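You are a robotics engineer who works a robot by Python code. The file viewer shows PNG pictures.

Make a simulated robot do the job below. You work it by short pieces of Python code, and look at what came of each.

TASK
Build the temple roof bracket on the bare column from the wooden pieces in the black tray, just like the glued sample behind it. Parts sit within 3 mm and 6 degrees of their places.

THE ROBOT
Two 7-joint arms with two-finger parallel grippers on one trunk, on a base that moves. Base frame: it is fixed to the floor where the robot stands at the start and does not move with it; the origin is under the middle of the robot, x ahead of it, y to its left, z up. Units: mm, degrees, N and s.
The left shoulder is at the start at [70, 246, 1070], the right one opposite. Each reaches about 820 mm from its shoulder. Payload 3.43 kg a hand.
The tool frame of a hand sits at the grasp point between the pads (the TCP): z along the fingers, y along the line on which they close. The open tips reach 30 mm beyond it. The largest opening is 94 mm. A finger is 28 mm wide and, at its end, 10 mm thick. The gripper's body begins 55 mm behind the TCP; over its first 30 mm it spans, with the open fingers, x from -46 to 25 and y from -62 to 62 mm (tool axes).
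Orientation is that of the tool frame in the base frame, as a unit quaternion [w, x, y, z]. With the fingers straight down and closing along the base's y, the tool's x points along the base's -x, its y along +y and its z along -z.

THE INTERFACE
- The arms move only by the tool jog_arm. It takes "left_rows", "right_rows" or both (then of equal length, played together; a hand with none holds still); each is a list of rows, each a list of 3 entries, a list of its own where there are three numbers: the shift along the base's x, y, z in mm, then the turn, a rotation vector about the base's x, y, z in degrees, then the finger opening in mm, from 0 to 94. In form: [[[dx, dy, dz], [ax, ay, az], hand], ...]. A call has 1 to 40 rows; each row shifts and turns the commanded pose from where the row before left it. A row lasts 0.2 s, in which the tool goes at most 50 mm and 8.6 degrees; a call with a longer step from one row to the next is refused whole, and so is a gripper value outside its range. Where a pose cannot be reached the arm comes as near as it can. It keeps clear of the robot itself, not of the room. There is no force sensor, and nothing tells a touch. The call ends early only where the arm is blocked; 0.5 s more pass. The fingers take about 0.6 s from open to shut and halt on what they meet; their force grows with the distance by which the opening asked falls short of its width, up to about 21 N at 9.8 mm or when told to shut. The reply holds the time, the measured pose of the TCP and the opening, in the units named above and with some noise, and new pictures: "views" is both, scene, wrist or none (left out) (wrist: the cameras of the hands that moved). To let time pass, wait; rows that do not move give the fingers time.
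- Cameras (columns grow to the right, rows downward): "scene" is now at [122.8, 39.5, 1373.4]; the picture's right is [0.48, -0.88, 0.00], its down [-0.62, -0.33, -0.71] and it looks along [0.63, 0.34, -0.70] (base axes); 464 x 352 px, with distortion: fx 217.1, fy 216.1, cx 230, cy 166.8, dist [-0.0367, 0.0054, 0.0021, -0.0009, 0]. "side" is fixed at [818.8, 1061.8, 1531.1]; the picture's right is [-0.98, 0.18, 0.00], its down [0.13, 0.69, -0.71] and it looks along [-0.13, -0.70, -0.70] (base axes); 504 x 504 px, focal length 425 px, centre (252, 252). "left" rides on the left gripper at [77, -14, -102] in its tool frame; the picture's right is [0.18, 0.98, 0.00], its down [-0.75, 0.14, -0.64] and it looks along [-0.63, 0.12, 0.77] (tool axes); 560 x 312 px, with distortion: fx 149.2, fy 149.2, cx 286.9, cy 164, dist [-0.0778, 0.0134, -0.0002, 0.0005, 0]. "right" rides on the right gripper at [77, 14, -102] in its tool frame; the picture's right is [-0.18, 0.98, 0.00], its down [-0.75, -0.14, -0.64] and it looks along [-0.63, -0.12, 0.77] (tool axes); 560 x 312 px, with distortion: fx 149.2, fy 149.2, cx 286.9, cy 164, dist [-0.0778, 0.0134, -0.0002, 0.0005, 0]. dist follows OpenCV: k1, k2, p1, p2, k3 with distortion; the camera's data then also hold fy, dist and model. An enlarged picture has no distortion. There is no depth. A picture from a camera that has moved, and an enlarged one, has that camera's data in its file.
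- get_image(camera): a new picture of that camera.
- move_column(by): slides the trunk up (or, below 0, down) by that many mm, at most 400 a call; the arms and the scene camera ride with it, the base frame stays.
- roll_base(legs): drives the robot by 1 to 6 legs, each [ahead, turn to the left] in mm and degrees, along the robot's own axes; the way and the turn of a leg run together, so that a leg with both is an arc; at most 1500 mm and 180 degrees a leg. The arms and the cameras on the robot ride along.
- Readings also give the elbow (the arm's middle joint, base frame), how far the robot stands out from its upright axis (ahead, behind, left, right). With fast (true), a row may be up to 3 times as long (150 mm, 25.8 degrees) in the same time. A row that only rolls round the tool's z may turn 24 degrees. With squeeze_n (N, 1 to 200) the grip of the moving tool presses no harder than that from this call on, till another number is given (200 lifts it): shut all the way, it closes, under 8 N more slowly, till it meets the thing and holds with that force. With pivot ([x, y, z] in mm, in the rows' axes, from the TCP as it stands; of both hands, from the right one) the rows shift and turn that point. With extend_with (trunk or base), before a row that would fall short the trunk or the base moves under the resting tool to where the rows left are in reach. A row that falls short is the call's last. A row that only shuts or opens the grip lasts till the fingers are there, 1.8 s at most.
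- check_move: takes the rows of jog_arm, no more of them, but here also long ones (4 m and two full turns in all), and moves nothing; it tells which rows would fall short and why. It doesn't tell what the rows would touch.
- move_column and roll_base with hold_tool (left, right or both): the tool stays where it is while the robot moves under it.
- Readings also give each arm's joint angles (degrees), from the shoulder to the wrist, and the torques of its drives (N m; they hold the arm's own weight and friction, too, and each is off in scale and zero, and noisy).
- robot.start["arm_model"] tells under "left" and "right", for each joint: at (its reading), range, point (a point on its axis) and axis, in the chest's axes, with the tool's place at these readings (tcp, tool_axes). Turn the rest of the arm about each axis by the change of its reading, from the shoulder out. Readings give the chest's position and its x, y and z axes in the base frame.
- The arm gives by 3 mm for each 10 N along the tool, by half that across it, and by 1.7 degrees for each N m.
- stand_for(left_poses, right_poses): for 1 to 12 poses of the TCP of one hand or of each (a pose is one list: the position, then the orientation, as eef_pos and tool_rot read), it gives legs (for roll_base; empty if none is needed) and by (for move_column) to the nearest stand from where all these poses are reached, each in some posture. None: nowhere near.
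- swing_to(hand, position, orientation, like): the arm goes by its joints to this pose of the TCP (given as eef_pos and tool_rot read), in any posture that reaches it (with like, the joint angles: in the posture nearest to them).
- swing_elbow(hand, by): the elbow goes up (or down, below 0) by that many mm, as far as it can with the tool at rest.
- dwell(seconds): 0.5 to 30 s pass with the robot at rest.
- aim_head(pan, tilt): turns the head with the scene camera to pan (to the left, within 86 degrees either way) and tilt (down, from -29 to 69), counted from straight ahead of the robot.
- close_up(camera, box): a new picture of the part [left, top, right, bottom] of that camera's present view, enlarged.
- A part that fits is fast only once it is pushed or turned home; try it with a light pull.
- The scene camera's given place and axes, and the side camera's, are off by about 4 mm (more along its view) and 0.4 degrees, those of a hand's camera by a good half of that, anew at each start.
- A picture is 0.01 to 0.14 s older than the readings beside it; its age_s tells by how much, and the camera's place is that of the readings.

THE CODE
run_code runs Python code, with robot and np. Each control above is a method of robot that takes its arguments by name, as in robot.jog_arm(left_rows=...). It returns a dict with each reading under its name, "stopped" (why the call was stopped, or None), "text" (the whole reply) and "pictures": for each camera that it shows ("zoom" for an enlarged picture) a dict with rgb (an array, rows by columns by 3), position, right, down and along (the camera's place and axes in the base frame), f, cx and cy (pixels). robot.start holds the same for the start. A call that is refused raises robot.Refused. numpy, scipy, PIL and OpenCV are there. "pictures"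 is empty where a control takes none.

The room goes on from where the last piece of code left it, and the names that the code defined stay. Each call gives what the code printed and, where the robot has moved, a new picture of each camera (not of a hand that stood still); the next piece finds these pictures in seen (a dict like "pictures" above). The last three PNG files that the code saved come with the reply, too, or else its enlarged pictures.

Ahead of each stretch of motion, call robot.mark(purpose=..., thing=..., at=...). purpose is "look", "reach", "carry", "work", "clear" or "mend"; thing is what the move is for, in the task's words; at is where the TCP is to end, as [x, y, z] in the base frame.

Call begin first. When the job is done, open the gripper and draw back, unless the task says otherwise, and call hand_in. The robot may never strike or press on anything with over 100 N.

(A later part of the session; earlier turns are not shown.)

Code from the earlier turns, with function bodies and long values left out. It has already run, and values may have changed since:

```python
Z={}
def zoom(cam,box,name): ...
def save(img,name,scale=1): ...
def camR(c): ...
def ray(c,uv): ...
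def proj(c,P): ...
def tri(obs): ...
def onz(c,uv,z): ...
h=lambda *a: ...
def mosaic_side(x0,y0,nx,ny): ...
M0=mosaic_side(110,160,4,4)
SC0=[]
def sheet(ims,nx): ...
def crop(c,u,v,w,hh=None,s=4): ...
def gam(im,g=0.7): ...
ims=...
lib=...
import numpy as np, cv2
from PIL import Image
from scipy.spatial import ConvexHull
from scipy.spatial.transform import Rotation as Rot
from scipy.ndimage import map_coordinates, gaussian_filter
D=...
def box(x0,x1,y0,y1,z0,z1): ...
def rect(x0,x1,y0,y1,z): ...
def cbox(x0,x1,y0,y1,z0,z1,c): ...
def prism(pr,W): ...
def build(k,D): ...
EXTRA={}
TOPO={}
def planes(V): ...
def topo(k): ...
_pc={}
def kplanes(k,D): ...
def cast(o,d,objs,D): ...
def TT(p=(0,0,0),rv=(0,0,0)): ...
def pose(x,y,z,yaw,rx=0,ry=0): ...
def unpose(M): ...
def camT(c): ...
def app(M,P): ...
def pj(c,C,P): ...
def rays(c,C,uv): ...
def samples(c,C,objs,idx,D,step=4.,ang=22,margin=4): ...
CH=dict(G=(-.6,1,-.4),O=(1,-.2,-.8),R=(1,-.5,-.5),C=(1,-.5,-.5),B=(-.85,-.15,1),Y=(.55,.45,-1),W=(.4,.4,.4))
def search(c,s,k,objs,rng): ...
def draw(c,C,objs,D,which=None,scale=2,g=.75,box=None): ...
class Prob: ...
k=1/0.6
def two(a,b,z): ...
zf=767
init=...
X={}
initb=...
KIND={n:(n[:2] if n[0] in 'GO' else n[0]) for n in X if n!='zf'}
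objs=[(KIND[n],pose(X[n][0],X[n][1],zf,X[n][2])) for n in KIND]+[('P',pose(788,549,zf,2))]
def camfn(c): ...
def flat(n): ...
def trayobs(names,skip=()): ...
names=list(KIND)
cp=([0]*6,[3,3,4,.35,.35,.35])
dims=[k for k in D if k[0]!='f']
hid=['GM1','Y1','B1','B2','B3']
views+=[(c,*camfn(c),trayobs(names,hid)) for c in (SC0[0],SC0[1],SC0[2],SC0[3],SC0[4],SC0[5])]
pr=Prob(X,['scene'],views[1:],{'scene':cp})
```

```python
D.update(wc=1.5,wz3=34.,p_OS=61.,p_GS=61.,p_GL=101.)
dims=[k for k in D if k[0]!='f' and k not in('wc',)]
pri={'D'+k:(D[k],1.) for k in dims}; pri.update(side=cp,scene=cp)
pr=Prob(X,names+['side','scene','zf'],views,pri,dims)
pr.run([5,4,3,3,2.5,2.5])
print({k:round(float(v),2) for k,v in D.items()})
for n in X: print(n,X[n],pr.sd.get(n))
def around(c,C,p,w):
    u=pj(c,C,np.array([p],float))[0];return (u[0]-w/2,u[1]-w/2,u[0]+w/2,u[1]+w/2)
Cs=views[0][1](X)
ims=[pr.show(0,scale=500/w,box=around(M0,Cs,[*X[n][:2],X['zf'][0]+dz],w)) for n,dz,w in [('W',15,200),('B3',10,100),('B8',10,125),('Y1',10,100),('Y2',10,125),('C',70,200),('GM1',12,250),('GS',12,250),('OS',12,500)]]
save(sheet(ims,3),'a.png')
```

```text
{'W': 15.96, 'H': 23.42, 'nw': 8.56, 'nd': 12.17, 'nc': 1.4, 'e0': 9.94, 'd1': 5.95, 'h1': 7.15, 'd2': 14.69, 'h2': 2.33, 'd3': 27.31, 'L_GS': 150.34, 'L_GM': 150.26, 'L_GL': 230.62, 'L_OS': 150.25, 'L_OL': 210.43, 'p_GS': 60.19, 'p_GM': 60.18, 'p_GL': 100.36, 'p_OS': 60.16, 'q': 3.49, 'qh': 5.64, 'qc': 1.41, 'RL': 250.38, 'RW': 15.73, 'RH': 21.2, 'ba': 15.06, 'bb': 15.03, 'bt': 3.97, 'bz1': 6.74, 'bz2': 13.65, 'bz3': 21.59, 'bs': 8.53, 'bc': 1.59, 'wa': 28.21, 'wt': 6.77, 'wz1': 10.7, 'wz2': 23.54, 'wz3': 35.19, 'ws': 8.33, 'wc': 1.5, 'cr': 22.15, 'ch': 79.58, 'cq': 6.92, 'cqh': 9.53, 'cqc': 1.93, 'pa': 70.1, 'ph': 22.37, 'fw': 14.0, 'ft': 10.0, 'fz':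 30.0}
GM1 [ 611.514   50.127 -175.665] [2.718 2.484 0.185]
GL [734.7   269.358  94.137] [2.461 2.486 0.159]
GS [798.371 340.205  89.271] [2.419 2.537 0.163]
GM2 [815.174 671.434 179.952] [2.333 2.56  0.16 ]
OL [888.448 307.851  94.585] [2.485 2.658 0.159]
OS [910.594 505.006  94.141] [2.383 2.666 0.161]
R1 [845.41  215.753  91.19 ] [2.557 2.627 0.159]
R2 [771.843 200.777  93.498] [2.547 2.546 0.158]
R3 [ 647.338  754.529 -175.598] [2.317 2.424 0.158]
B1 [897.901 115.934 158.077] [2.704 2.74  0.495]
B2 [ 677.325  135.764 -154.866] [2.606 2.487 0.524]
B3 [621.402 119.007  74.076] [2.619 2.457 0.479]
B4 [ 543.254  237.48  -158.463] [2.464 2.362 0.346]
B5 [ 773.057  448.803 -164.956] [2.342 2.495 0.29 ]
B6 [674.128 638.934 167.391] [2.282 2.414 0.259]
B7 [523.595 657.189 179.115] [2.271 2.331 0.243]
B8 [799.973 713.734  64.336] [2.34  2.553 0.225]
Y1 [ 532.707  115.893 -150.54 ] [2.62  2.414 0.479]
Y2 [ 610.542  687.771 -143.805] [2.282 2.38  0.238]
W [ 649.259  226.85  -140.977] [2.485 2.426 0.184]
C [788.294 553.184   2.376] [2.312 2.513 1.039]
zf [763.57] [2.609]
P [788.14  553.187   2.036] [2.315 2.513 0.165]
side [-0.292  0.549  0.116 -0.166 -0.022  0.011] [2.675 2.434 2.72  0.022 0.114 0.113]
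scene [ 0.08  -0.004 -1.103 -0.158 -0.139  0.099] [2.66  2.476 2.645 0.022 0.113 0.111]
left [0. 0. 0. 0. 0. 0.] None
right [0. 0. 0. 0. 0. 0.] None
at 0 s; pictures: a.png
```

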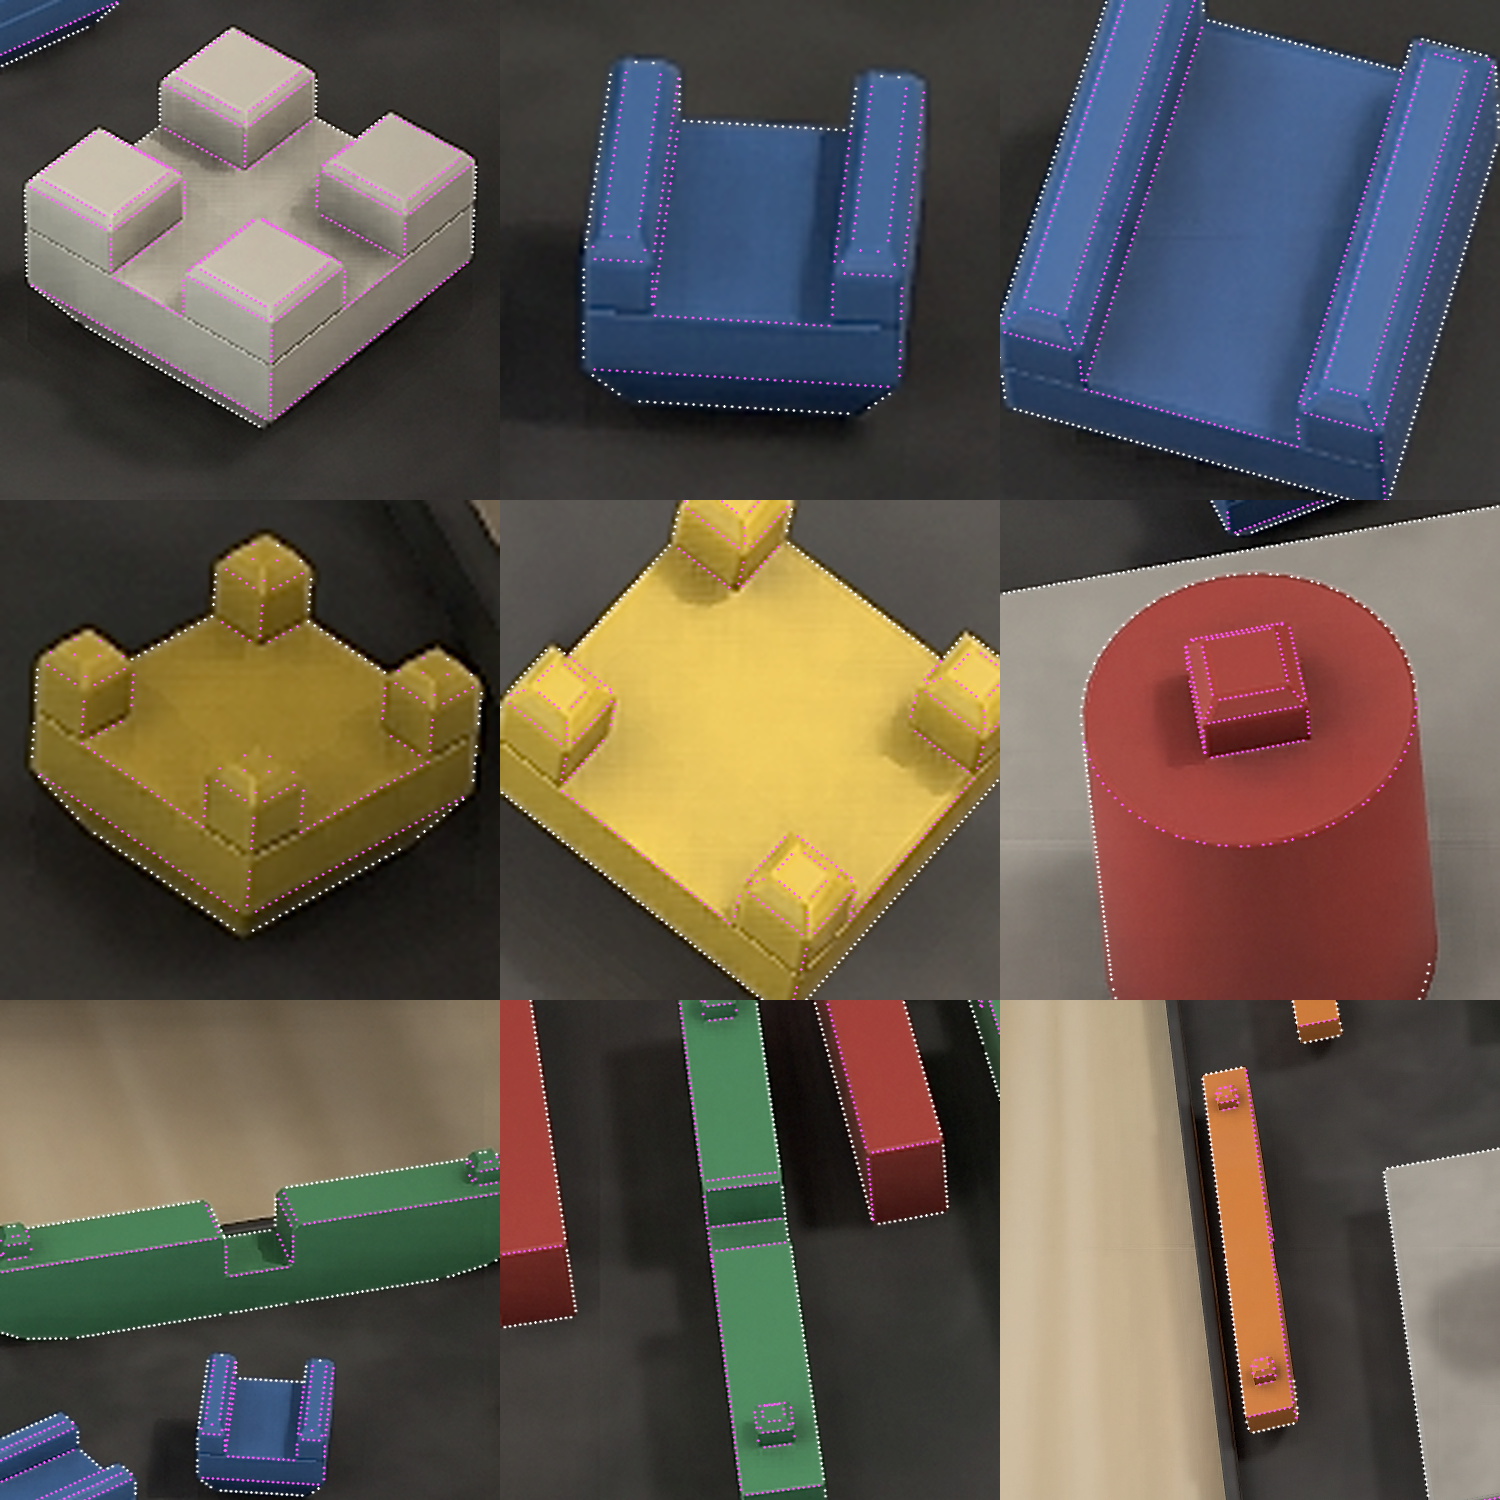

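```python
Dfit=dict(D)
D.update(W=16.,H=24.,nw=8.5,nd=12.2,nc=1.5,e0=10.,L_GS=150.,L_GM=150.,L_GL=230.,L_OS=150.,L_OL=210.,p_GS=60.,p_GM=60.,p_GL=100.,p_OS=60.,q=3.5,qh=6.,qc=1.5,RL=250.,RW=16.,RH=22.,ba=15.,bb=15.,bt=4.,bz1=7.,bz2=14.,bz3=22.,bs=8.5,bc=1.5,wa=28.,wt=7.,wz1=11.,wz2=24.,wz3=36.,ws=8.5,cr=22.,ch=80.,cq=7.,cqh=10.,cqc=2.,pa=70.,ph=22.)
# places in the column frame (origin plate bottom; x along the orange arms)
def slots():
    z0=D['ch'];z1=z0+D['wz2'];z2=z1+D['H'];z3=z2+D['bz2'];z4=z3+D['H'];z5=z4+D['bz2']
    S={'W':('W',0,0,z0,0),'g1':('GS',0,0,z1,90),'o1':('OS',0,0,z1,0),'b1-':('B',0,-60,z2,90),'b1+':('B',0,60,z2,90),'y-':('Y',-60,0,z2,0),'y+':('Y',60,0,z2,0),
       'g2':('GL',0,0,z3,90),'g2n':('GM',-60,0,z3,90),'g2f':('GM',60,0,z3,90),'o2':('OL',0,0,z3,0)}
    for n,x,p in(('n',-60,60),('c',0,100),('f',60,60)):
        S['b2'+n+'-']=('B',x,-p,z4,90);S['b2'+n+'+']=('B',x,p,z4,90);S['r'+n]=('R',x,0,z5,90)
    return S
SL=slots()
Z['f']['cam']='side';Z['i']['cam']='scene';Z['ls']['cam']='left';Z['rs']['cam']='right'
p,e=tri([(Z['f'],h(497,958)),(Z['i'],h(350,450))]);print(p,e)
X['S']=np.array([p[0],p[1],p[2]-22,2.])
def sampleobs(per=False):
    ob=[('C',lambda X:pose(*X['S']),['S'],1)]
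    for n,(k,x,y,z,a) in SL.items():
        if per:
            X.setdefault('s'+n,np.zeros(3))
            ob.append((k,(lambda X,n=n,x=x,y=y,z=z,a=a:pose(*X['S'])@pose(x+X['s'+n][0],y+X['s'+n][1],z+X['s'+n][2],a)),['S','s'+n],1))
        else: ob.append((k,(lambda X,M=pose(x,y,z,a):pose(*X['S'])@M),['S'],1))
    return ob
vs=[(Z['f'],*camfn(Z['f']),sampleobs())]
ps=Prob(X,['S'],vs,{})
ps.run([12,10,8,6,4,3,3]);print(X['S'],ps.sd)
save(ps.show(0,scale=2.5),'a.png')
```

```text
[ 612.849 -183.32   908.065] [np.float64(2.3787203955589615), np.float64(2.378720395558723)]
[ 611.727 -194.785  879.397   -1.344] {'S': array([0.115, 0.699, 0.273, 0.025])}
at 0 s; pictures: a.png
```

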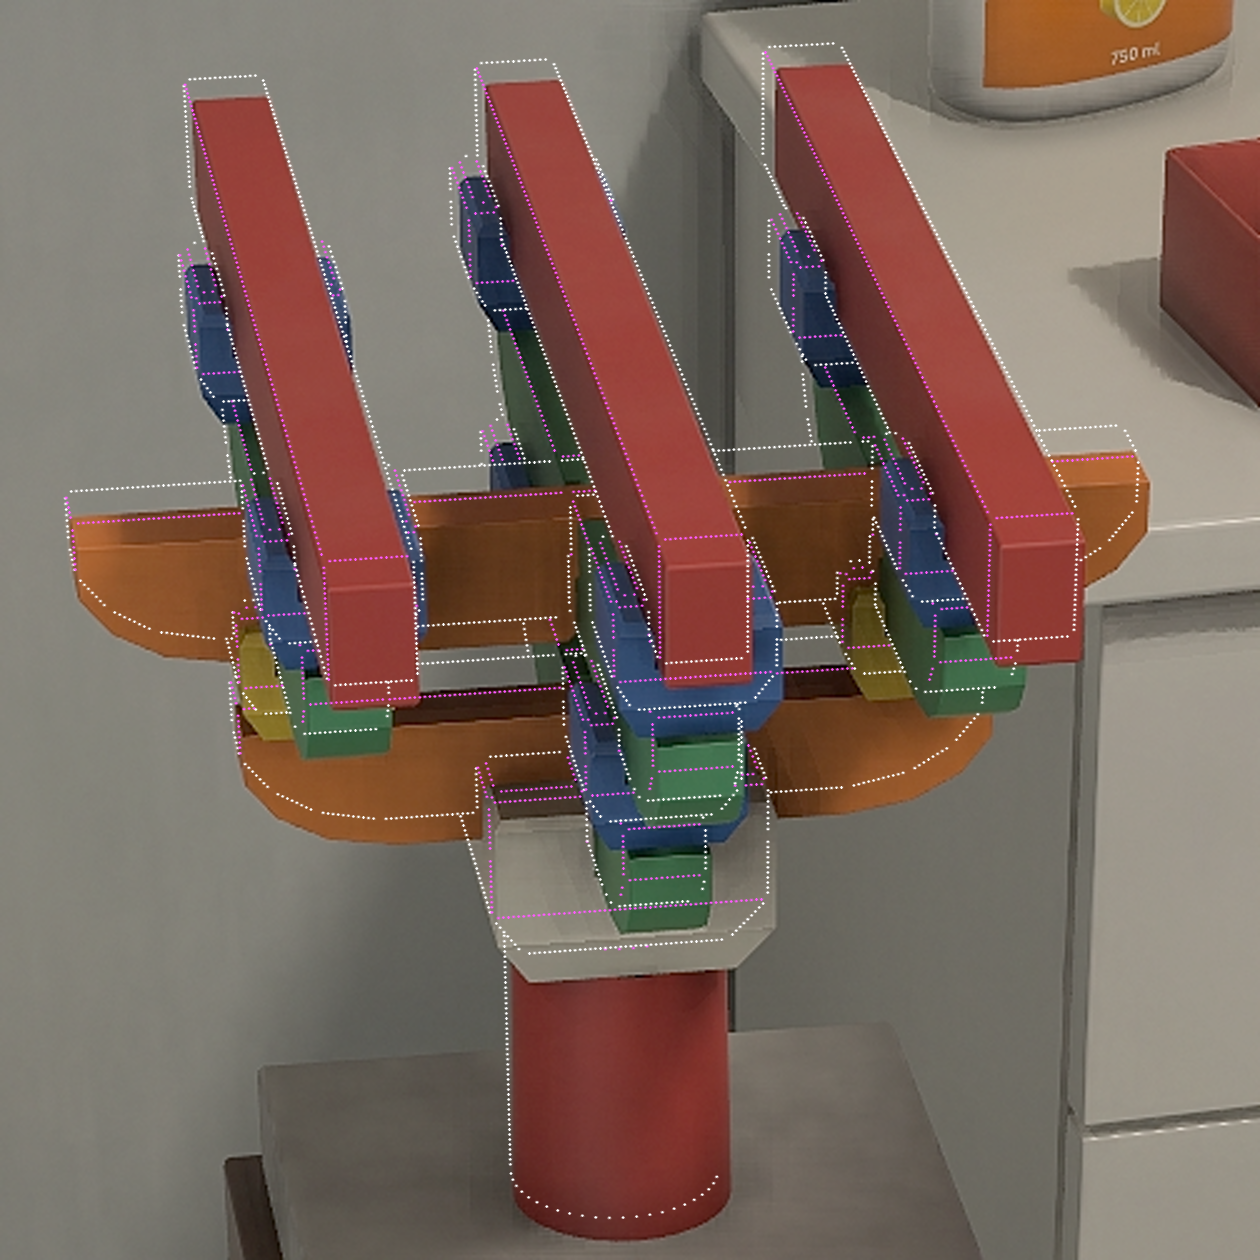

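```python
X['S']=np.array([611.,-189,876.5,-1.3])
ps.run([6,4,3,3,2]);print(X['S'],ps.sd)
save(ps.show(0,scale=2.5),'a.png')
vs2=[(Z[n],*camfn(Z[n]),sampleobs()) for n in('i','ls','rs')]
p2=Prob(X,[],vs2,{})
save(sheet([p2.show(i,scale=1.5) for i in range(3)],2),'b.png')
```

```text
[ 612.28  -182.825  879.145   -1.651] {'S': array([0.071, 0.409, 0.17 , 0.016])}
at 0 s; pictures: a.png, b.png
```

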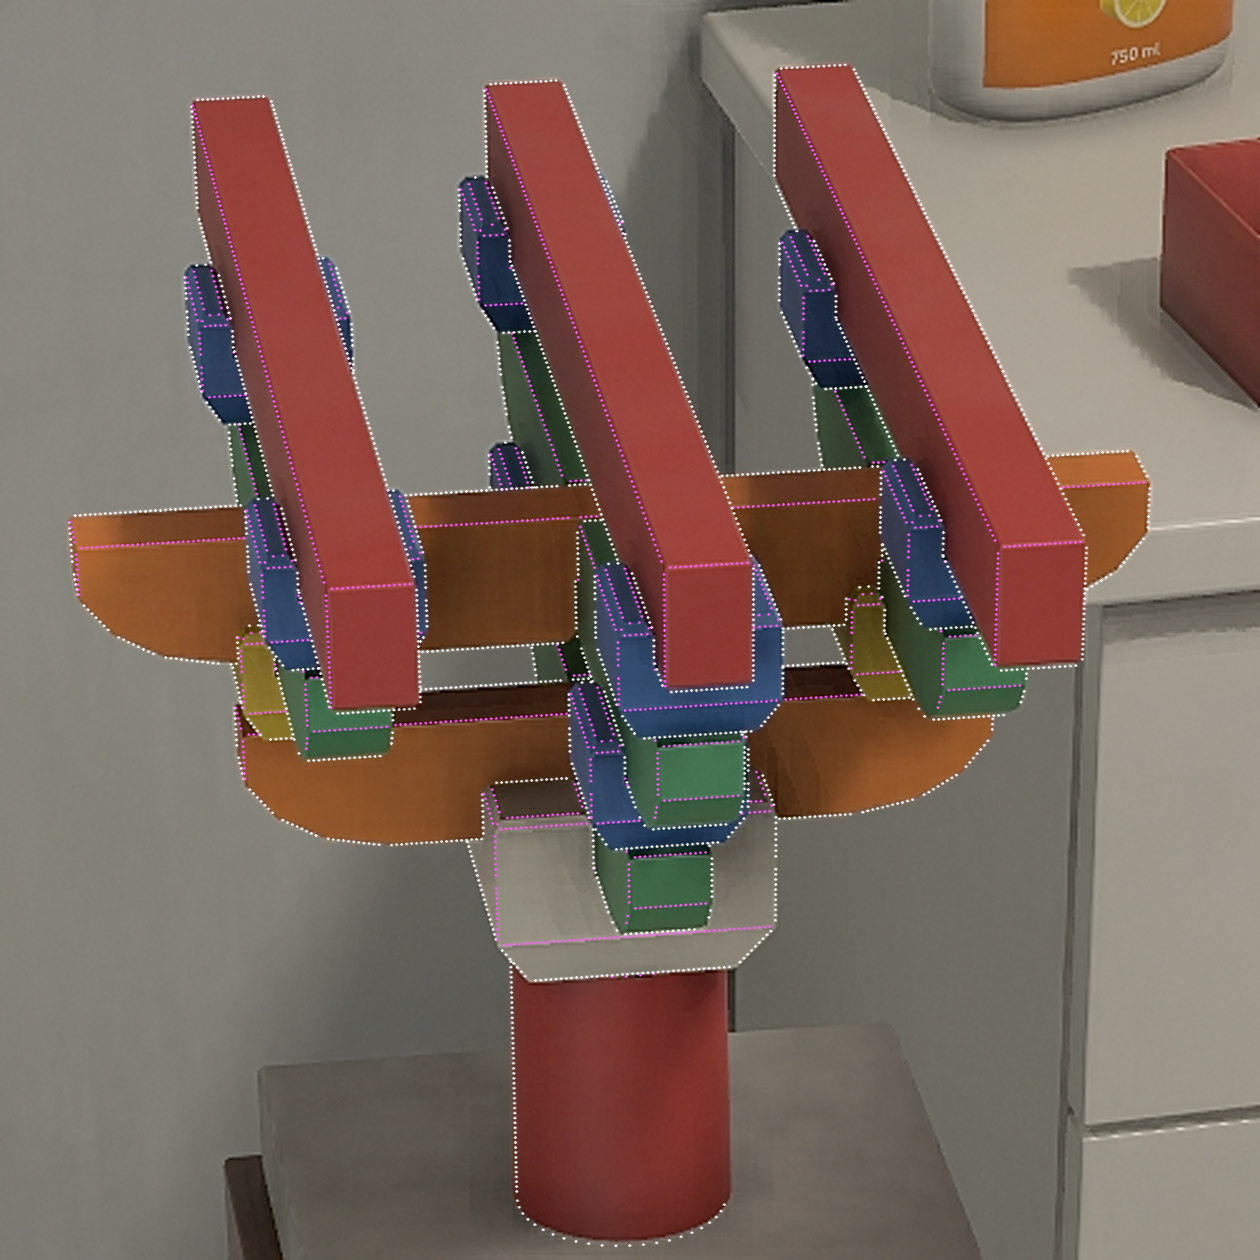

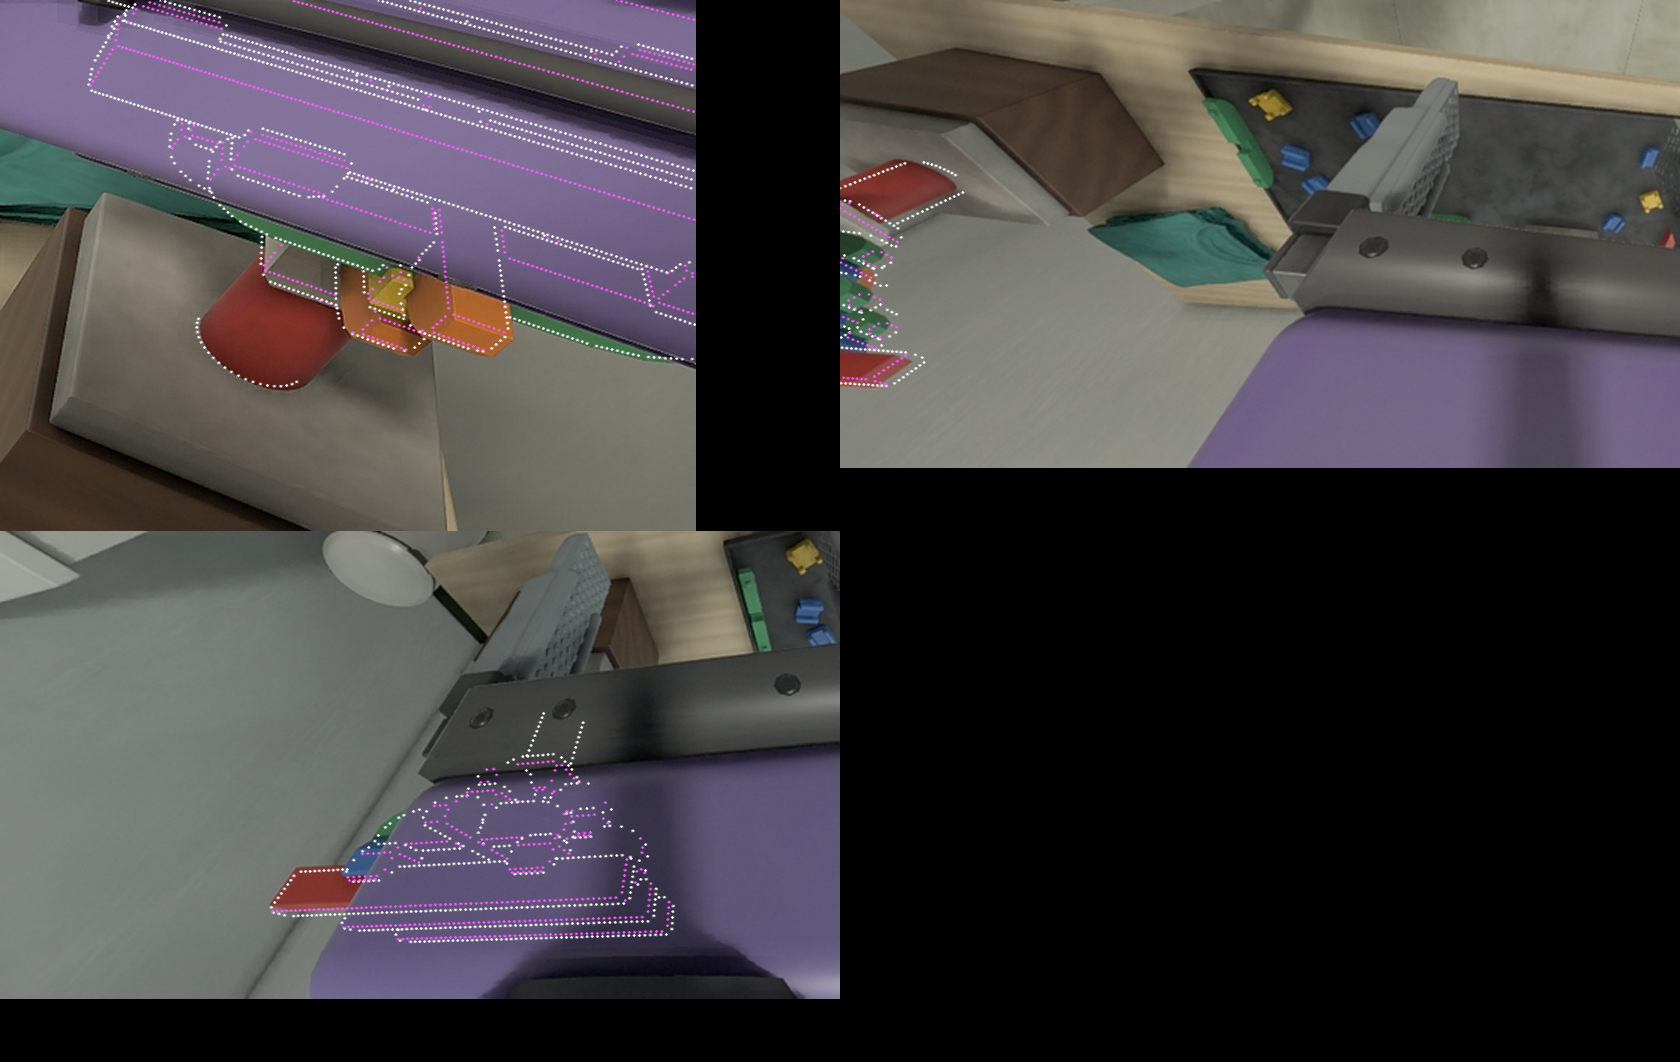

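```python
AM=robot.start['arm_model']
def rodr(a,t):
    K=np.array([[0,-a[2],a[1]],[a[2],0,-a[0]],[-a[1],a[0],0]]);return np.eye(3)+np.sin(t)*K+(1-np.cos(t))*K@K
def fk(hand,q,full=False):
    m=AM[hand];M=np.eye(4);pts=[];axs=[]
    for i in range(7):
        a=np.array(m['axis'][i]);a=a/np.linalg.norm(a);p=np.array(m['point'][i])
        pts.append(M[:3,:3]@p+M[:3,3]);axs.append(M[:3,:3]@a)
        R=rodr(a,np.radians(q[i]-m['at'][i]));N=np.eye(4);N[:3,:3]=R;N[:3,3]=p-R@p;M=M@N
    T=np.eye(4);u,s,v=np.linalg.svd(np.array(m['tool_axes']).T);T[:3,:3]=u@v;T[:3,3]=m['tcp'];T=M@T
    return (T,np.array(pts),np.array(axs)) if full else T
def ik(hand,T,q0,its=60,pull=0.):
    rg=np.array(AM[hand]['range']);q=np.array(q0,float);mid=rg.mean(1);hw=(rg[:,1]-rg[:,0])/2
    for it in range(its):
        M,p,a=fk(hand,q,True)
        e=np.r_[T[:3,3]-M[:3,3],200*Rot.from_matrix(T[:3,:3]@M[:3,:3].T).as_rotvec()]
        if np.linalg.norm(e)<.05 and (not pull or it>20):break
        J=np.r_[np.cross(a,M[:3,3]-p).T,200*a.T]
        Ji=J.T@np.linalg.inv(J@J.T+100*np.eye(6));dq=Ji@e
        if pull and it<its-15: dq+=(np.eye(7)-Ji@J)@(-pull*((q-mid)/hw)**5)
        dq*=min(1,.25/np.abs(dq).max());q=np.clip(q+np.degrees(dq),rg[:,0],rg[:,1])
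    return q,np.linalg.norm(e),p
def tool(p,a):
    # fingers down; a = heading of the tool's x (the camera's side)
    c,s=np.cos(np.radians(a)),np.sin(np.radians(a));M=np.eye(4);M[:3,:3]=np.array([[c,s,0],[s,-c,0],[0,0,-1]]).T;M[:3,3]=p;return M
def quat(M):
    q=Rot.from_matrix(M[:3,:3]).as_quat();return [q[3],q[0],q[1],q[2]]
def follow(hand,q,Ta,Tb,da,n=8):
    for t in np.linspace(0,1,n+1)[1:]:
        a0=np.degrees(np.arctan2(Ta[1,0],Ta[0,0]))
        q,e,p=ik(hand,tool(Ta[:3,3]*(1-t)+Tb*t,a0+da*t),q,30,pull=.1)
    return q,e,p
for base in [(340,450),(330,600)]:
    print('base',base);off=np.array([*base,1070.])
    for hand in('right','left'):
        q0=np.array(AM[hand]['at']);T0=fk(hand,q0)
        for n,p in [('colW',(788,553,895)),('top far+',(848,613,1030)),('top c+',(785,653,1020)),('B1',(898,116,800)),('OS',(911,505,810)),('B8',(800,714,800)),('R3',(647,754,805)),('B7',(524,657,800)),('B4',(543,237,800)),('Y1',(533,116,800))]:
            out=[]
            for a in (0,90,180,270):
                q,e,pp=follow(hand,q0,T0,np.array(p)-off,a-180,6)
                out.append('%d:%s'%(a,('ok j4=%d j6=%d j7=%d'%(q[3],q[5],q[6])) if e<1 else 'X%d'%e))
            print(hand,n,out,(pp[3]+off).round())
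```

```text
base (340, 450)
right colW ['0:X212', '90:ok j4=80 j6=-65 j7=161', '180:ok j4=80 j6=-81 j7=96', '270:ok j4=80 j6=-91 j7=14'] [ 687.  240. 1151.]
right top far+ ['0:X263', '90:X56', '180:X29', '270:X24'] [ 647.  344. 1164.]
right top c+ ['0:X282', '90:X74', '180:X26', '270:X21'] [ 643.  344. 1174.]
right B1 ['0:ok j4=84 j6=-54 j7=163', '90:ok j4=84 j6=-52 j7=110', '180:ok j4=84 j6=-68 j7=43', '270:ok j4=84 j6=-78 j7=-39'] [ 610.   -3. 1115.]
right OS ['0:X176', '90:ok j4=51 j6=-73 j7=152', '180:ok j4=51 j6=-83 j7=75', '270:ok j4=51 j6=-89 j7=-10'] [ 695.  260. 1079.]
right B8 ['0:X356', '90:X171', '180:X137', '270:X135'] [ 661.  344. 1025.]
right R3 ['0:X360', '90:X228', '180:X162', '270:X162'] [ 657.  344. 1007.]
right B7 ['0:X253', '90:X180', '180:X39', '270:X23'] [ 665.  343. 1052.]
right B4 ['0:X210', '90:X218', '180:X207', '270:X181'] [ 367.  -80. 1023.]
right Y1 ['0:X196', '90:X179', '180:X146', '270:X147'] [ 196.   10. 1031.]
left colW ['0:ok j4=110 j6=-55 j7=-118', '90:ok j4=110 j6=-49 j7=-46', '180:ok j4=110 j6=-48 j7=37', '270:ok j4=110 j6=-48 j7=120'] [ 554.  629. 1314.]
left top far+ ['0:ok j4=93 j6=-82 j7=-127', '90:ok j4=93 j6=-77 j7=-52', '180:ok j4=93 j6=-77 j7=33', '270:ok j4=93 j6=-77 j7=117'] [ 533.  649. 1330.]
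left top c+ ['0:ok j4=111 j6=-72 j7=-138', '90:X13', '180:X14', '270:X15'] [ 488.  639. 1344.]
left B1 ['0:X318', '90:X313', '180:X314', '270:X314'] [ 664.  562. 1025.]
left OS ['0:ok j4=71 j6=-65 j7=-119', '90:ok j4=71 j6=-59 j7=-41', '180:ok j4=71 j6=-58 j7=43', '270:ok j4=71 j6=-57 j7=127'] [ 657.  606. 1195.]
left B8 ['0:ok j4=112 j6=-40 j7=-137', '90:ok j4=112 j6=-32 j7=-88', '180:ok j4=112 j6=-33 j7=-9', '270:ok j4=112 j6=-35 j7=74'] [ 620.  648. 1266.]
left R3 ['0:ok j4=143 j6=-18 j7=-142', '90:ok j4=143 j6=-12 j7=-116', '180:ok j4=143 j6=-16 j7=-48', '270:ok j4=143 j6=-18 j7=34'] [ 571.  669. 1311.]
left B7 ['0:X234', '90:X230', '180:X228', '270:X227'] [ 487.  651. 1347.]
left B4 ['0:X28', '90:X35', '180:X49', '270:X179'] [ 505.  558. 1308.]
left Y1 ['0:X219', '90:X219', '180:X221', '270:X314'] [ 492.  558. 1312.]
base (330, 600)
right colW ['0:X91', '90:ok j4=102 j6=-54 j7=144', '180:ok j4=102 j6=-74 j7=86', '270:ok j4=102 j6=-87 j7=6'] [ 655.  257. 1171.]
right top far+ ['0:X156', '90:ok j4=72 j6=-87 j7=153', '180:ok j4=72 j6=-100 j7=85', '270:ok j4=72 j6=-108 j7=4'] [ 655.  338. 1209.]
right top c+ ['0:X163', '90:ok j4=83 j6=-81 j7=159', '180:ok j4=83 j6=-95 j7=94', '270:ok j4=83 j6=-104 j7=14'] [ 653.  345. 1214.]
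right B1 ['0:ok j4=65 j6=-64 j7=157', '90:ok j4=65 j6=-63 j7=96', '180:ok j4=65 j6=-75 j7=21', '270:ok j4=65 j6=-82 j7=-63'] [ 581.  127. 1099.]
right OS ['0:X76', '90:ok j4=72 j6=-59 j7=134', '180:ok j4=72 j6=-71 j7=63', '270:ok j4=72 j6=-81 j7=-18'] [ 680.  289. 1113.]
right B8 ['0:X204', '90:X1', '180:ok j4=70 j6=-76 j7=92', '270:ok j4=70 j6=-85 j7=8'] [ 684.  415. 1088.]
right R3 ['0:X229', '90:X65', '180:ok j4=92 j6=-69 j7=116', '270:ok j4=92 j6=-83 j7=34'] [ 676.  438. 1104.]
right B7 ['0:X160', '90:X47', '180:ok j4=126 j6=-47 j7=134', '270:ok j4=126 j6=-71 j7=56'] [ 675.  404. 1150.]
right B4 ['0:X113', '90:X113', '180:X81', '270:X82'] [ 218.  133. 1017.]
right Y1 ['0:ok j4=137 j6=-16 j7=103', '90:ok j4=137 j6=-15 j7=36', '180:ok j4=137 j6=-104 j7=32', '270:ok j4=137 j6=-106 j7=-57'] [ 200.  150. 1012.]
left colW ['0:ok j4=89 j6=-70 j7=-96', '90:ok j4=89 j6=-65 j7=-14', '180:ok j4=89 j6=-62 j7=70', '270:ok j4=89 j6=-59 j7=148'] [ 579.  737. 1272.]
left top far+ ['0:ok j4=76 j6=-91 j7=-106', '90:ok j4=76 j6=-87 j7=-24', '180:ok j4=76 j6=-86 j7=61', '270:ok j4=76 j6=-84 j7=143'] [ 562.  770. 1299.]
left top c+ ['0:ok j4=98 j6=-84 j7=-102', '90:ok j4=98 j6=-78 j7=-23', '180:ok j4=98 j6=-76 j7=61', '270:ok j4=98 j6=-74 j7=140'] [ 514.  806. 1335.]
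left B1 ['0:X467', '90:X469', '180:X472', '270:X471'] [ 656.  716. 1024.]
left OS ['0:ok j4=29 j6=-88 j7=-109', '90:X5', '180:X13', '270:X28'] [ 661.  718. 1084.]
left B8 ['0:ok j4=104 j6=-44 j7=-119', '90:ok j4=104 j6=-37 j7=-52', '180:ok j4=104 j6=-36 j7=28', '270:ok j4=104 j6=-36 j7=111'] [ 604.  760. 1259.]
left R3 ['0:ok j4=139 j6=-17 j7=-127', '90:ok j4=139 j6=-15 j7=-75', '180:ok j4=139 j6=-16 j7=4', '270:ok j4=139 j6=-17 j7=88'] [ 535.  757. 1312.]
left B7 ['0:X26', '90:X26', '180:X26', '270:X26'] [ 474.  712. 1318.]
left B4 ['0:X266', '90:X266', '180:X266', '270:X339'] [ 519.  709. 1297.]
left Y1 ['0:X468', '90:X467', '180:X464', '270:X480'] [ 535.  709. 1289.]
at 0 s; pictures: none, as the robot has not moved
```

```python
rng_=np.random.default_rng(0)
def wristmap(hand,N=1500000):
    m=AM[hand];rg=np.array(m['range'])[:4];q=rng_.uniform(rg[:,0],rg[:,1],(N,4))
    W=np.tile(np.array(m['point'][5]),(N,1));E=np.tile(np.array(m['point'][3]),(N,1))
    for i in (3,2,1,0):
        a=np.array(m['axis'][i]);a=a/np.linalg.norm(a);p=np.array(m['point'][i]);R=Rot.from_rotvec(np.radians(q[:,i]-m['at'][i])[:,None]*a)
        W=R.apply(W-p)+p;E=R.apply(E-p)+p
    mg=np.minimum(q-rg[:,0],rg[:,1]-q);mg[:,3]=np.minimum(mg[:,3],q[:,3]-25)
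    mg=mg.min(1);ok=(E[:,2]>W[:,2]-20)&(np.sign(q[:,2])==np.sign(m['at'][2]))
    G=np.full((80,100,80),-1.);I=np.round((W[ok]+[600,1000,800])/20).astype(int)
    np.maximum.at(G,tuple(I.T),mg[ok]);return G
WM={hnd:wristmap(hnd) for hnd in('right',)}
def margin(hand,p,b):
    c,s=np.cos(np.radians(b[2])),np.sin(np.radians(b[2]));d=np.array(p)+[0,0,190]-[b[0],b[1],1070+b[3]]
    w=np.array([c*d[0]+s*d[1],-s*d[0]+c*d[1],d[2]])
    if hand=='left':w[1]*=-1
    I=np.round((w+[600,1000,800])/20).astype(int)
    try:return WM['right'][tuple(I)]
    except: return -1
Cx=pose(788.2,553.2,763.5,2.04)
def sp(n,dz=0): k,x,y,z,a=SL[n];return app(Cx,np.array([x,y,z+40+dz]))
pk=lambda n:[*X[n][:2],803]
two_={'right':[pk(n) for n in 'W GS GL GM1 OL B1 B2 B3 B4 B5 Y1 R1 R2'.split()]+[sp(n,30) for n in 'W g1 b1- y- g2 g2n o2 b2n- b2c- b2f- b2n+ rn rc'.split()],
      'left':[pk(n) for n in 'OS GM2 B6 B7 B8 Y2 R3'.split()]+[sp(n,30) for n in 'o1 b1+ y+ g2f b2c+ b2f+ rf'.split()]}
one_={'right':two_['right']+two_['left']}
for nm,pl in(('two',two_),('one',one_)):
    res=[]
    for bx in range(240,381,20):
        for by in range(400,721,20):
            for hd in(-15,0,15,30):
                for dz in(-50,0,50,100,150):
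                    b=(bx,by,hd,dz);ms=[margin(hh,p,b) for hh in pl for p in pl[hh]];res.append((min(ms),np.mean(ms),b))
    res.sort(reverse=True);print(nm);[print(np.round(r[:2],1),r[2]) for r in res[:8]]
    print([ (np.round(r[:2],1),r[2]) for r in res if r[2][2]==0 and r[2][3]==0][:4])
```

```text
two
[ 4.9 30.8] (380, 620, -15, 150)
[ 4.8 31. ] (320, 500, 0, 150)
[ 4.6 33.1] (380, 680, -15, 100)
[ 4.2 31.5] (320, 480, 0, 150)
[ 3.9 32. ] (380, 660, -15, 100)
[ 3.5 32.2] (340, 520, 0, 150)
[ 3.5 31.9] (340, 620, -15, 100)
[ 3.1 32.5] (360, 580, 0, 150)
[(array([-1. , 31.3]), (280, 620, 0, 0)), (array([-1., 31.]), (300, 580, 0, 0)), (array([-1. , 30.9]), (280, 560, 0, 0)), (array([-1. , 30.8]), (300, 620, 0, 0))]
one
[15.7 35.5] (280, 640, 15, 150)
[14.5 33.1] (300, 640, 15, 150)
[13.7 35.7] (340, 660, 0, 150)
[13.6 33.6] (240, 640, 30, 150)
[13.6 35.7] (280, 620, 15, 150)
[13.4 32.6] (360, 680, 0, 150)
[13.4 34.2] (240, 600, 30, 150)
[13.3 31.2] (300, 660, 15, 150)
[(array([ 3.3, 32.2]), (300, 660, 0, 0)), (array([ 3. , 32.2]), (320, 680, 0, 0)), (array([ 0.9, 31.1]), (340, 680, 0, 0)), (array([ 0.2, 33. ]), (280, 620, 0, 0))]
at 0 s; pictures: none, as the robot has not moved
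```

```python
allp={n:pk(n) for n in KIND if n not in 'CP'};allp.update({'>'+n:sp(n,20) for n in SL})
for b in [(340,660,0,150),(320,650,0,100),(280,630,15,150),(300,640,0,100),(300,520,0,100)]:
    print(b)
    for hh in('right','left'): print('  ',hh,{n:int(margin(hh,p,b)) for n,p in allp.items()})
ps_=[[*p,*quat(tool(p,270))] for p in [allp[n] for n in('B1','OS','B8','R3','B7','B4','Y1','>b2f+','>b2c+','>W')]]
ps_=[[float(v) for v in p] for p in ps_]
print(robot.stand_for(right_poses=ps_)['text'])
```

```text
(340, 660, 0, 150)
   right {'GM1': 37, 'GL': 39, 'GS': 47, 'GM2': 31, 'OL': 53, 'OS': 38, 'R1': 56, 'R2': 55, 'R3': 27, 'B1': 13, 'B2': 44, 'B3': 39, 'B4': 14, 'B5': 41, 'B6': 37, 'B7': 21, 'B8': 25, 'Y1': 31, 'Y2': 33, 'W': 27, '>W': 34, '>g1': 38, '>o1': 38, '>b1-': 35, '>b1+': 41, '>y-': 22, '>y+': 49, '>g2': 33, '>g2n': 22, '>g2f': 48, '>o2': 33, '>b2n-': 21, '>b2n+': 27, '>rn': 15, '>b2c-': 31, '>b2c+': 35, '>rc': 34, '>b2f-': 48, '>b2f+': 47, '>rf': 47}
   left {'GM1': -1, 'GL': -1, 'GS': -1, 'GM2': 40, 'OL': -1, 'OS': -1, 'R1': -1, 'R2': -1, 'R3': 21, 'B1': -1, 'B2': -1, 'B3': -1, 'B4': -1, 'B5': -1, 'B6': 39, 'B7': 21, 'B8': 47, 'Y1': -1, 'Y2': 27, 'W': -1, '>W': -1, '>g1': 22, '>o1': 22, '>b1-': 12, '>b1+': 37, '>y-': 24, '>y+': 16, '>g2': 24, '>g2n': 15, '>g2f': 19, '>o2': 24, '>b2n-': 13, '>b2n+': 37, '>rn': 22, '>b2c-': 1, '>b2c+': 35, '>rc': 0, '>b2f-': -1, '>b2f+': 32, '>rf': 11}
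(320, 650, 0, 100)
   right {'GM1': 43, 'GL': 38, 'GS': 45, 'GM2': 30, 'OL': 52, 'OS': 21, 'R1': 55, 'R2': 51, 'R3': 28, 'B1': 11, 'B2': 43, 'B3': 37, 'B4': 9, 'B5': 40, 'B6': 34, 'B7': 18, 'B8': 23, 'Y1': 26, 'Y2': 33, 'W': 24, '>W': 40, '>g1': 38, '>o1': 38, '>b1-': 37, '>b1+': 45, '>y-': 21, '>y+': 52, '>g2': 38, '>g2n': 21, '>g2f': 52, '>o2': 38, '>b2n-': 24, '>b2n+': 29, '>rn': 23, '>b2c-': 35, '>b2c+': 41, '>rc': 35, '>b2f-': 50, '>b2f+': 44, '>rf': -1}
   left {'GM1': -1, 'GL': -1, 'GS': -1, 'GM2': 39, 'OL': -1, 'OS': -1, 'R1': -1, 'R2': -1, 'R3': 19, 'B1': -1, 'B2': -1, 'B3': -1, 'B4': -1, 'B5': -1, 'B6': 39, 'B7': 18, 'B8': 42, 'Y1': -1, 'Y2': 20, 'W': -1, '>W': -1, '>g1': 24, '>o1': 24, '>b1-': 9, '>b1+': 14, '>y-': 9, '>y+': 18, '>g2': 1, '>g2n': 9, '>g2f': 18, '>o2': 1, '>b2n-': 13, '>b2n+': 26, '>rn': 24, '>b2c-': -1, '>b2c+': 41, '>rc': 25, '>b2f-': -1, '>b2f+': 32, '>rf': 17}
(280, 630, 15, 150)
   right {'GM1': 38, 'GL': 35, 'GS': 46, 'GM2': 26, 'OL': 51, 'OS': 41, 'R1': 54, 'R2': 43, 'R3': 39, 'B1': 18, 'B2': 43, 'B3': 19, 'B4': 13, 'B5': 38, 'B6': 34, 'B7': 20, 'B8': 42, 'Y1': 29, 'Y2': 37, 'W': 26, '>W': 39, '>g1': 39, '>o1': 39, '>b1-': 34, '>b1+': 41, '>y-': 22, '>y+': 48, '>g2': 37, '>g2n': 23, '>g2f': 48, '>o2': 37, '>b2n-': 18, '>b2n+': 25, '>rn': 21, '>b2c-': 28, '>b2c+': 46, '>rc': 36, '>b2f-': 48, '>b2f+': 33, '>rf': 44}
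   left {'GM1': -1, 'GL': -1, 'GS': -1, 'GM2': 11, 'OL': -1, 'OS': -1, 'R1': -1, 'R2': -1, 'R3': 40, 'B1': -1, 'B2': -1, 'B3': -1, 'B4': -1, 'B5': -1, 'B6': 20, 'B7': 32, 'B8': 18, 'Y1': -1, 'Y2': 39, 'W': -1, '>W': -1, '>g1': -1, '>o1': -1, '>b1-': -1, '>b1+': 12, '>y-': 1, '>y+': -1, '>g2': -1, '>g2n': 2, '>g2f': -1, '>o2': -1, '>b2n-': -1, '>b2n+': 16, '>rn': 3, '>b2c-': -1, '>b2c+': 21, '>rc': -1, '>b2f-': -1, '>b2f+': 2, '>rf': -1}
(300, 640, 0, 100)
   right {'GM1': 40, 'GL': 41, 'GS': 52, 'GM2': 27, 'OL': 44, 'OS': 31, 'R1': 49, 'R2': 56, 'R3': 10, 'B1': 9, 'B2': 41, 'B3': 35, 'B4': 10, 'B5': 47, 'B6': 28, 'B7': 24, 'B8': 21, 'Y1': 25, 'Y2': 34, 'W': 26, '>W': 46, '>g1': 45, '>o1': 45, '>b1-': 43, '>b1+': 45, '>y-': 31, '>y+': 50, '>g2': 43, '>g2n': 31, '>g2f': 50, '>o2': 43, '>b2n-': 30, '>b2n+': 35, '>rn': 29, '>b2c-': 42, '>b2c+': 35, '>rc': 43, '>b2f-': 29, '>b2f+': 37, '>rf': 49}
   left {'GM1': -1, 'GL': -1, 'GS': -1, 'GM2': 43, 'OL': -1, 'OS': -1, 'R1': -1, 'R2': -1, 'R3': 23, 'B1': -1, 'B2': -1, 'B3': -1, 'B4': -1, 'B5': -1, 'B6': 28, 'B7': 16, 'B8': 39, 'Y1': -1, 'Y2': 25, 'W': -1, '>W': 25, '>g1': 19, '>o1': 19, '>b1-': 11, '>b1+': 38, '>y-': 26, '>y+': 18, '>g2': 21, '>g2n': 26, '>g2f': 18, '>o2': 21, '>b2n-': 16, '>b2n+': 35, '>rn': 28, '>b2c-': -1, '>b2c+': 46, '>rc': 24, '>b2f-': 1, '>b2f+': 33, '>rf': 18}
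(300, 520, 0, 100)
   right {'GM1': 29, 'GL': 36, 'GS': 48, 'GM2': -1, 'OL': 46, 'OS': 8, 'R1': 58, 'R2': 47, 'R3': -1, 'B1': 33, 'B2': 29, 'B3': 21, 'B4': 1, 'B5': 51, 'B6': 22, 'B7': 16, 'B8': -1, 'Y1': 10, 'Y2': 14, 'W': 17, '>W': 35, '>g1': 26, '>o1': 26, '>b1-': 44, '>b1+': 0, '>y-': 37, '>y+': 24, '>g2': 26, '>g2n': 37, '>g2f': 24, '>o2': 26, '>b2n-': 43, '>b2n+': 24, '>rn': 37, '>b2c-': 29, '>b2c+': 12, '>rc': 23, '>b2f-': 30, '>b2f+': -1, '>rf': 16}
   left {'GM1': -1, 'GL': -1, 'GS': -1, 'GM2': 54, 'OL': -1, 'OS': -1, 'R1': -1, 'R2': -1, 'R3': 16, 'B1': -1, 'B2': -1, 'B3': -1, 'B4': -1, 'B5': 20, 'B6': 28, 'B7': 3, 'B8': 51, 'Y1': -1, 'Y2': 15, 'W': -1, '>W': 46, '>g1': 40, '>o1': 40, '>b1-': 34, '>b1+': 42, '>y-': 34, '>y+': 23, '>g2': -1, '>g2n': 34, '>g2f': 23, '>o2': -1, '>b2n-': -1, '>b2n+': 29, '>rn': 34, '>b2c-': 29, '>b2c+': 36, '>rc': 43, '>b2f-': 28, '>b2f+': 50, '>rf': 39}
legs: [[0.0, 63.4], [670.8, 0.0], [0.0, -33.4]]
by: 100.0
at 0 s; pictures: scene, side
```

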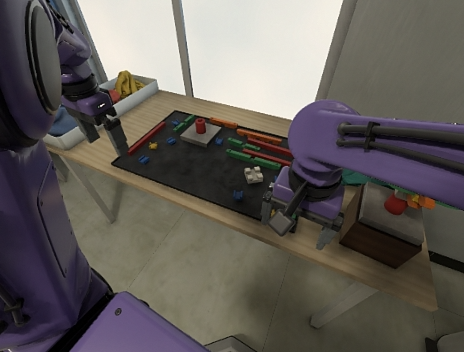

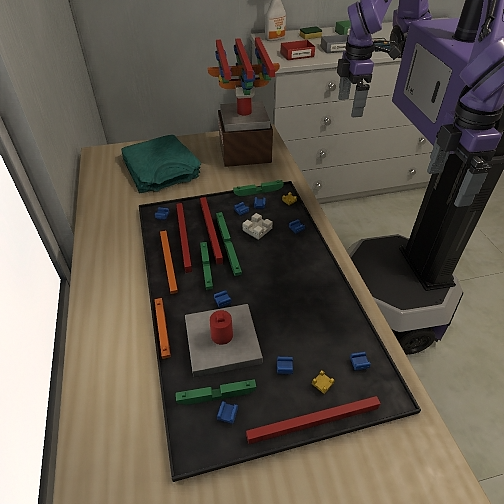

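```python
z=zoom('left',[330,0,560,312],'lr'); save(z['rgb'],'a.png',2)
print({k:v for k,v in z.items() if k!='rgb'},z['rgb'].shape)
z=zoom('scene',[0,0,200,200],'sl'); save(z['rgb'],'b.png',2)
for i in range(4):
    r=robot.get_image(camera='right');c=r['pictures']['right'];print(c['position'],c['along'],r.get('right_eef_pos'))
print(r['text'])
```

```text
{'position': array([ 255.5,  468.1, 1185.5]), 'right': array([-0.184,  0.983, -0.001]), 'down': array([0.753, 0.141, 0.642]), 'along': array([ 0.632,  0.118, -0.766]), 'f': 132.5, 'cx': 264.9, 'cy': 163.7, 'age_s': 0.026} (312, 560, 3)
[ 279.    51.1 1133. ] [ 0.63  -0.118 -0.767] None
[ 279.    51.1 1133. ] [ 0.63  -0.118 -0.767] None
[ 279.    51.1 1133. ] [ 0.63  -0.118 -0.767] None
[ 279.    51.1 1133. ] [ 0.63  -0.118 -0.767] None
taken
at 0 s; pictures: a.png, b.png
```

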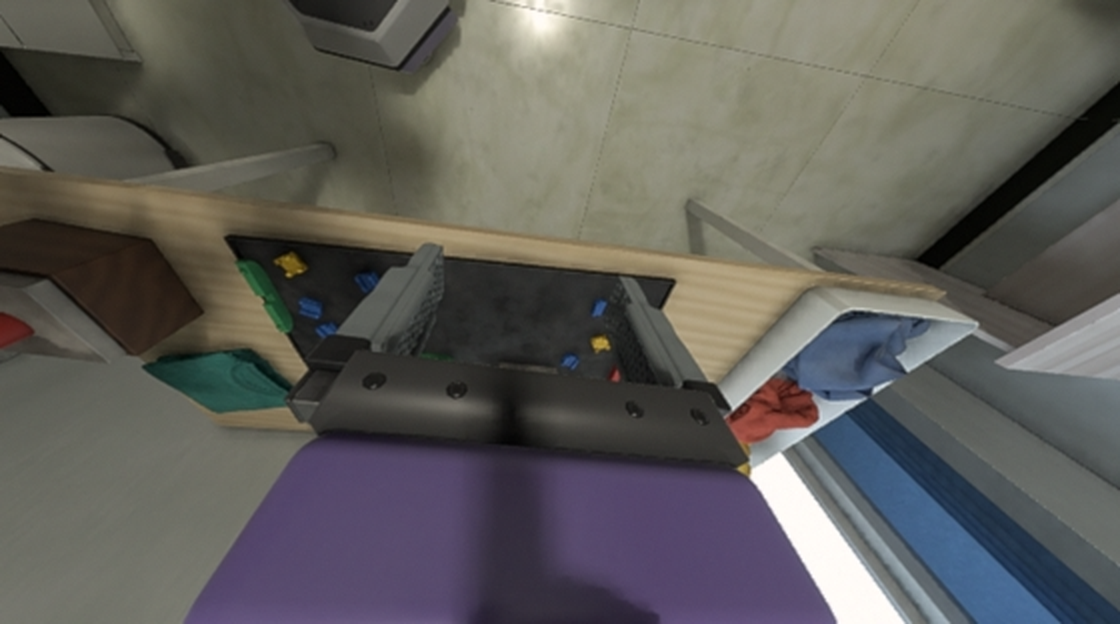

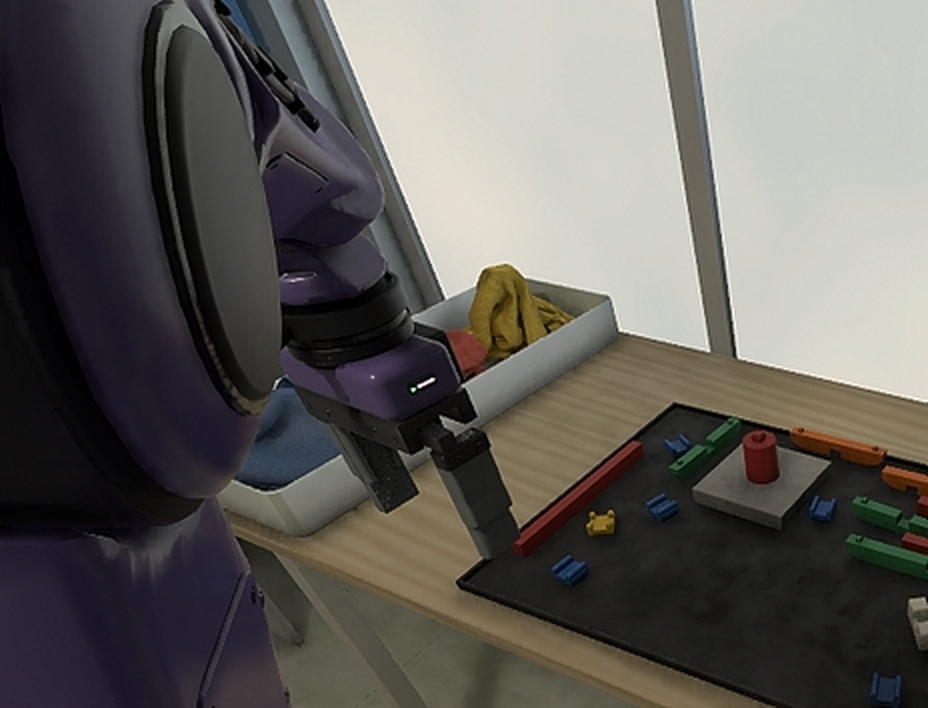

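```python
c=Z['lr']
for uv in [(815,250),(920,260),(1120,85),(690,203),(1110,0)]: print(uv,onz(c,h(*uv),0))
for uv in [(1000,362),(1120,292),(1120,380),(945,295),(978,326)]:
    print(uv,[onz(c,h(*uv),z).round() for z in(500,700,760,850,950)])
z=zoom('left',[470,90,560,230],'lr2'); save(gam(z['rgb']),'a.png',2)
```

```text
(815, 250) [ 521.309 1876.982    0.   ]
(920, 260) [ 471.707 2416.446    0.   ]
(1120, 85) [-152.446 2373.492    0.   ]
(690, 203) [ 440.862 1184.648    0.   ]
(1110, 0) [-276.811 2059.483    0.   ]
(1000, 362) [array([ 661., 2354.,  500.]), array([ 543., 1804.,  700.]), array([ 507., 1639.,  760.]), array([ 454., 1391.,  850.]), array([ 395., 1116.,  950.])]
(1120, 292) [array([ 354., 2306.,  500.]), array([ 325., 1770.,  700.]), array([ 316., 1609.,  760.]), array([ 304., 1368.,  850.]), array([ 289., 1100.,  950.])]
(1120, 380) [array([ 654., 2969.,  500.]), array([ 538., 2240.,  700.]), array([ 503., 2021.,  760.]), array([ 451., 1692.,  850.]), array([ 392., 1327.,  950.])]
(945, 295) [array([ 460., 1798.,  500.]), array([ 400., 1410.,  700.]), array([ 382., 1294.,  760.]), array([ 355., 1119.,  850.]), array([326., 925., 950.])]
(978, 326) [array([ 538., 2051.,  500.]), array([ 455., 1589.,  700.]), array([ 431., 1451.,  760.]), array([ 394., 1243.,  850.]), array([ 352., 1012.,  950.])]
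at 0 s; pictures: a.png
```

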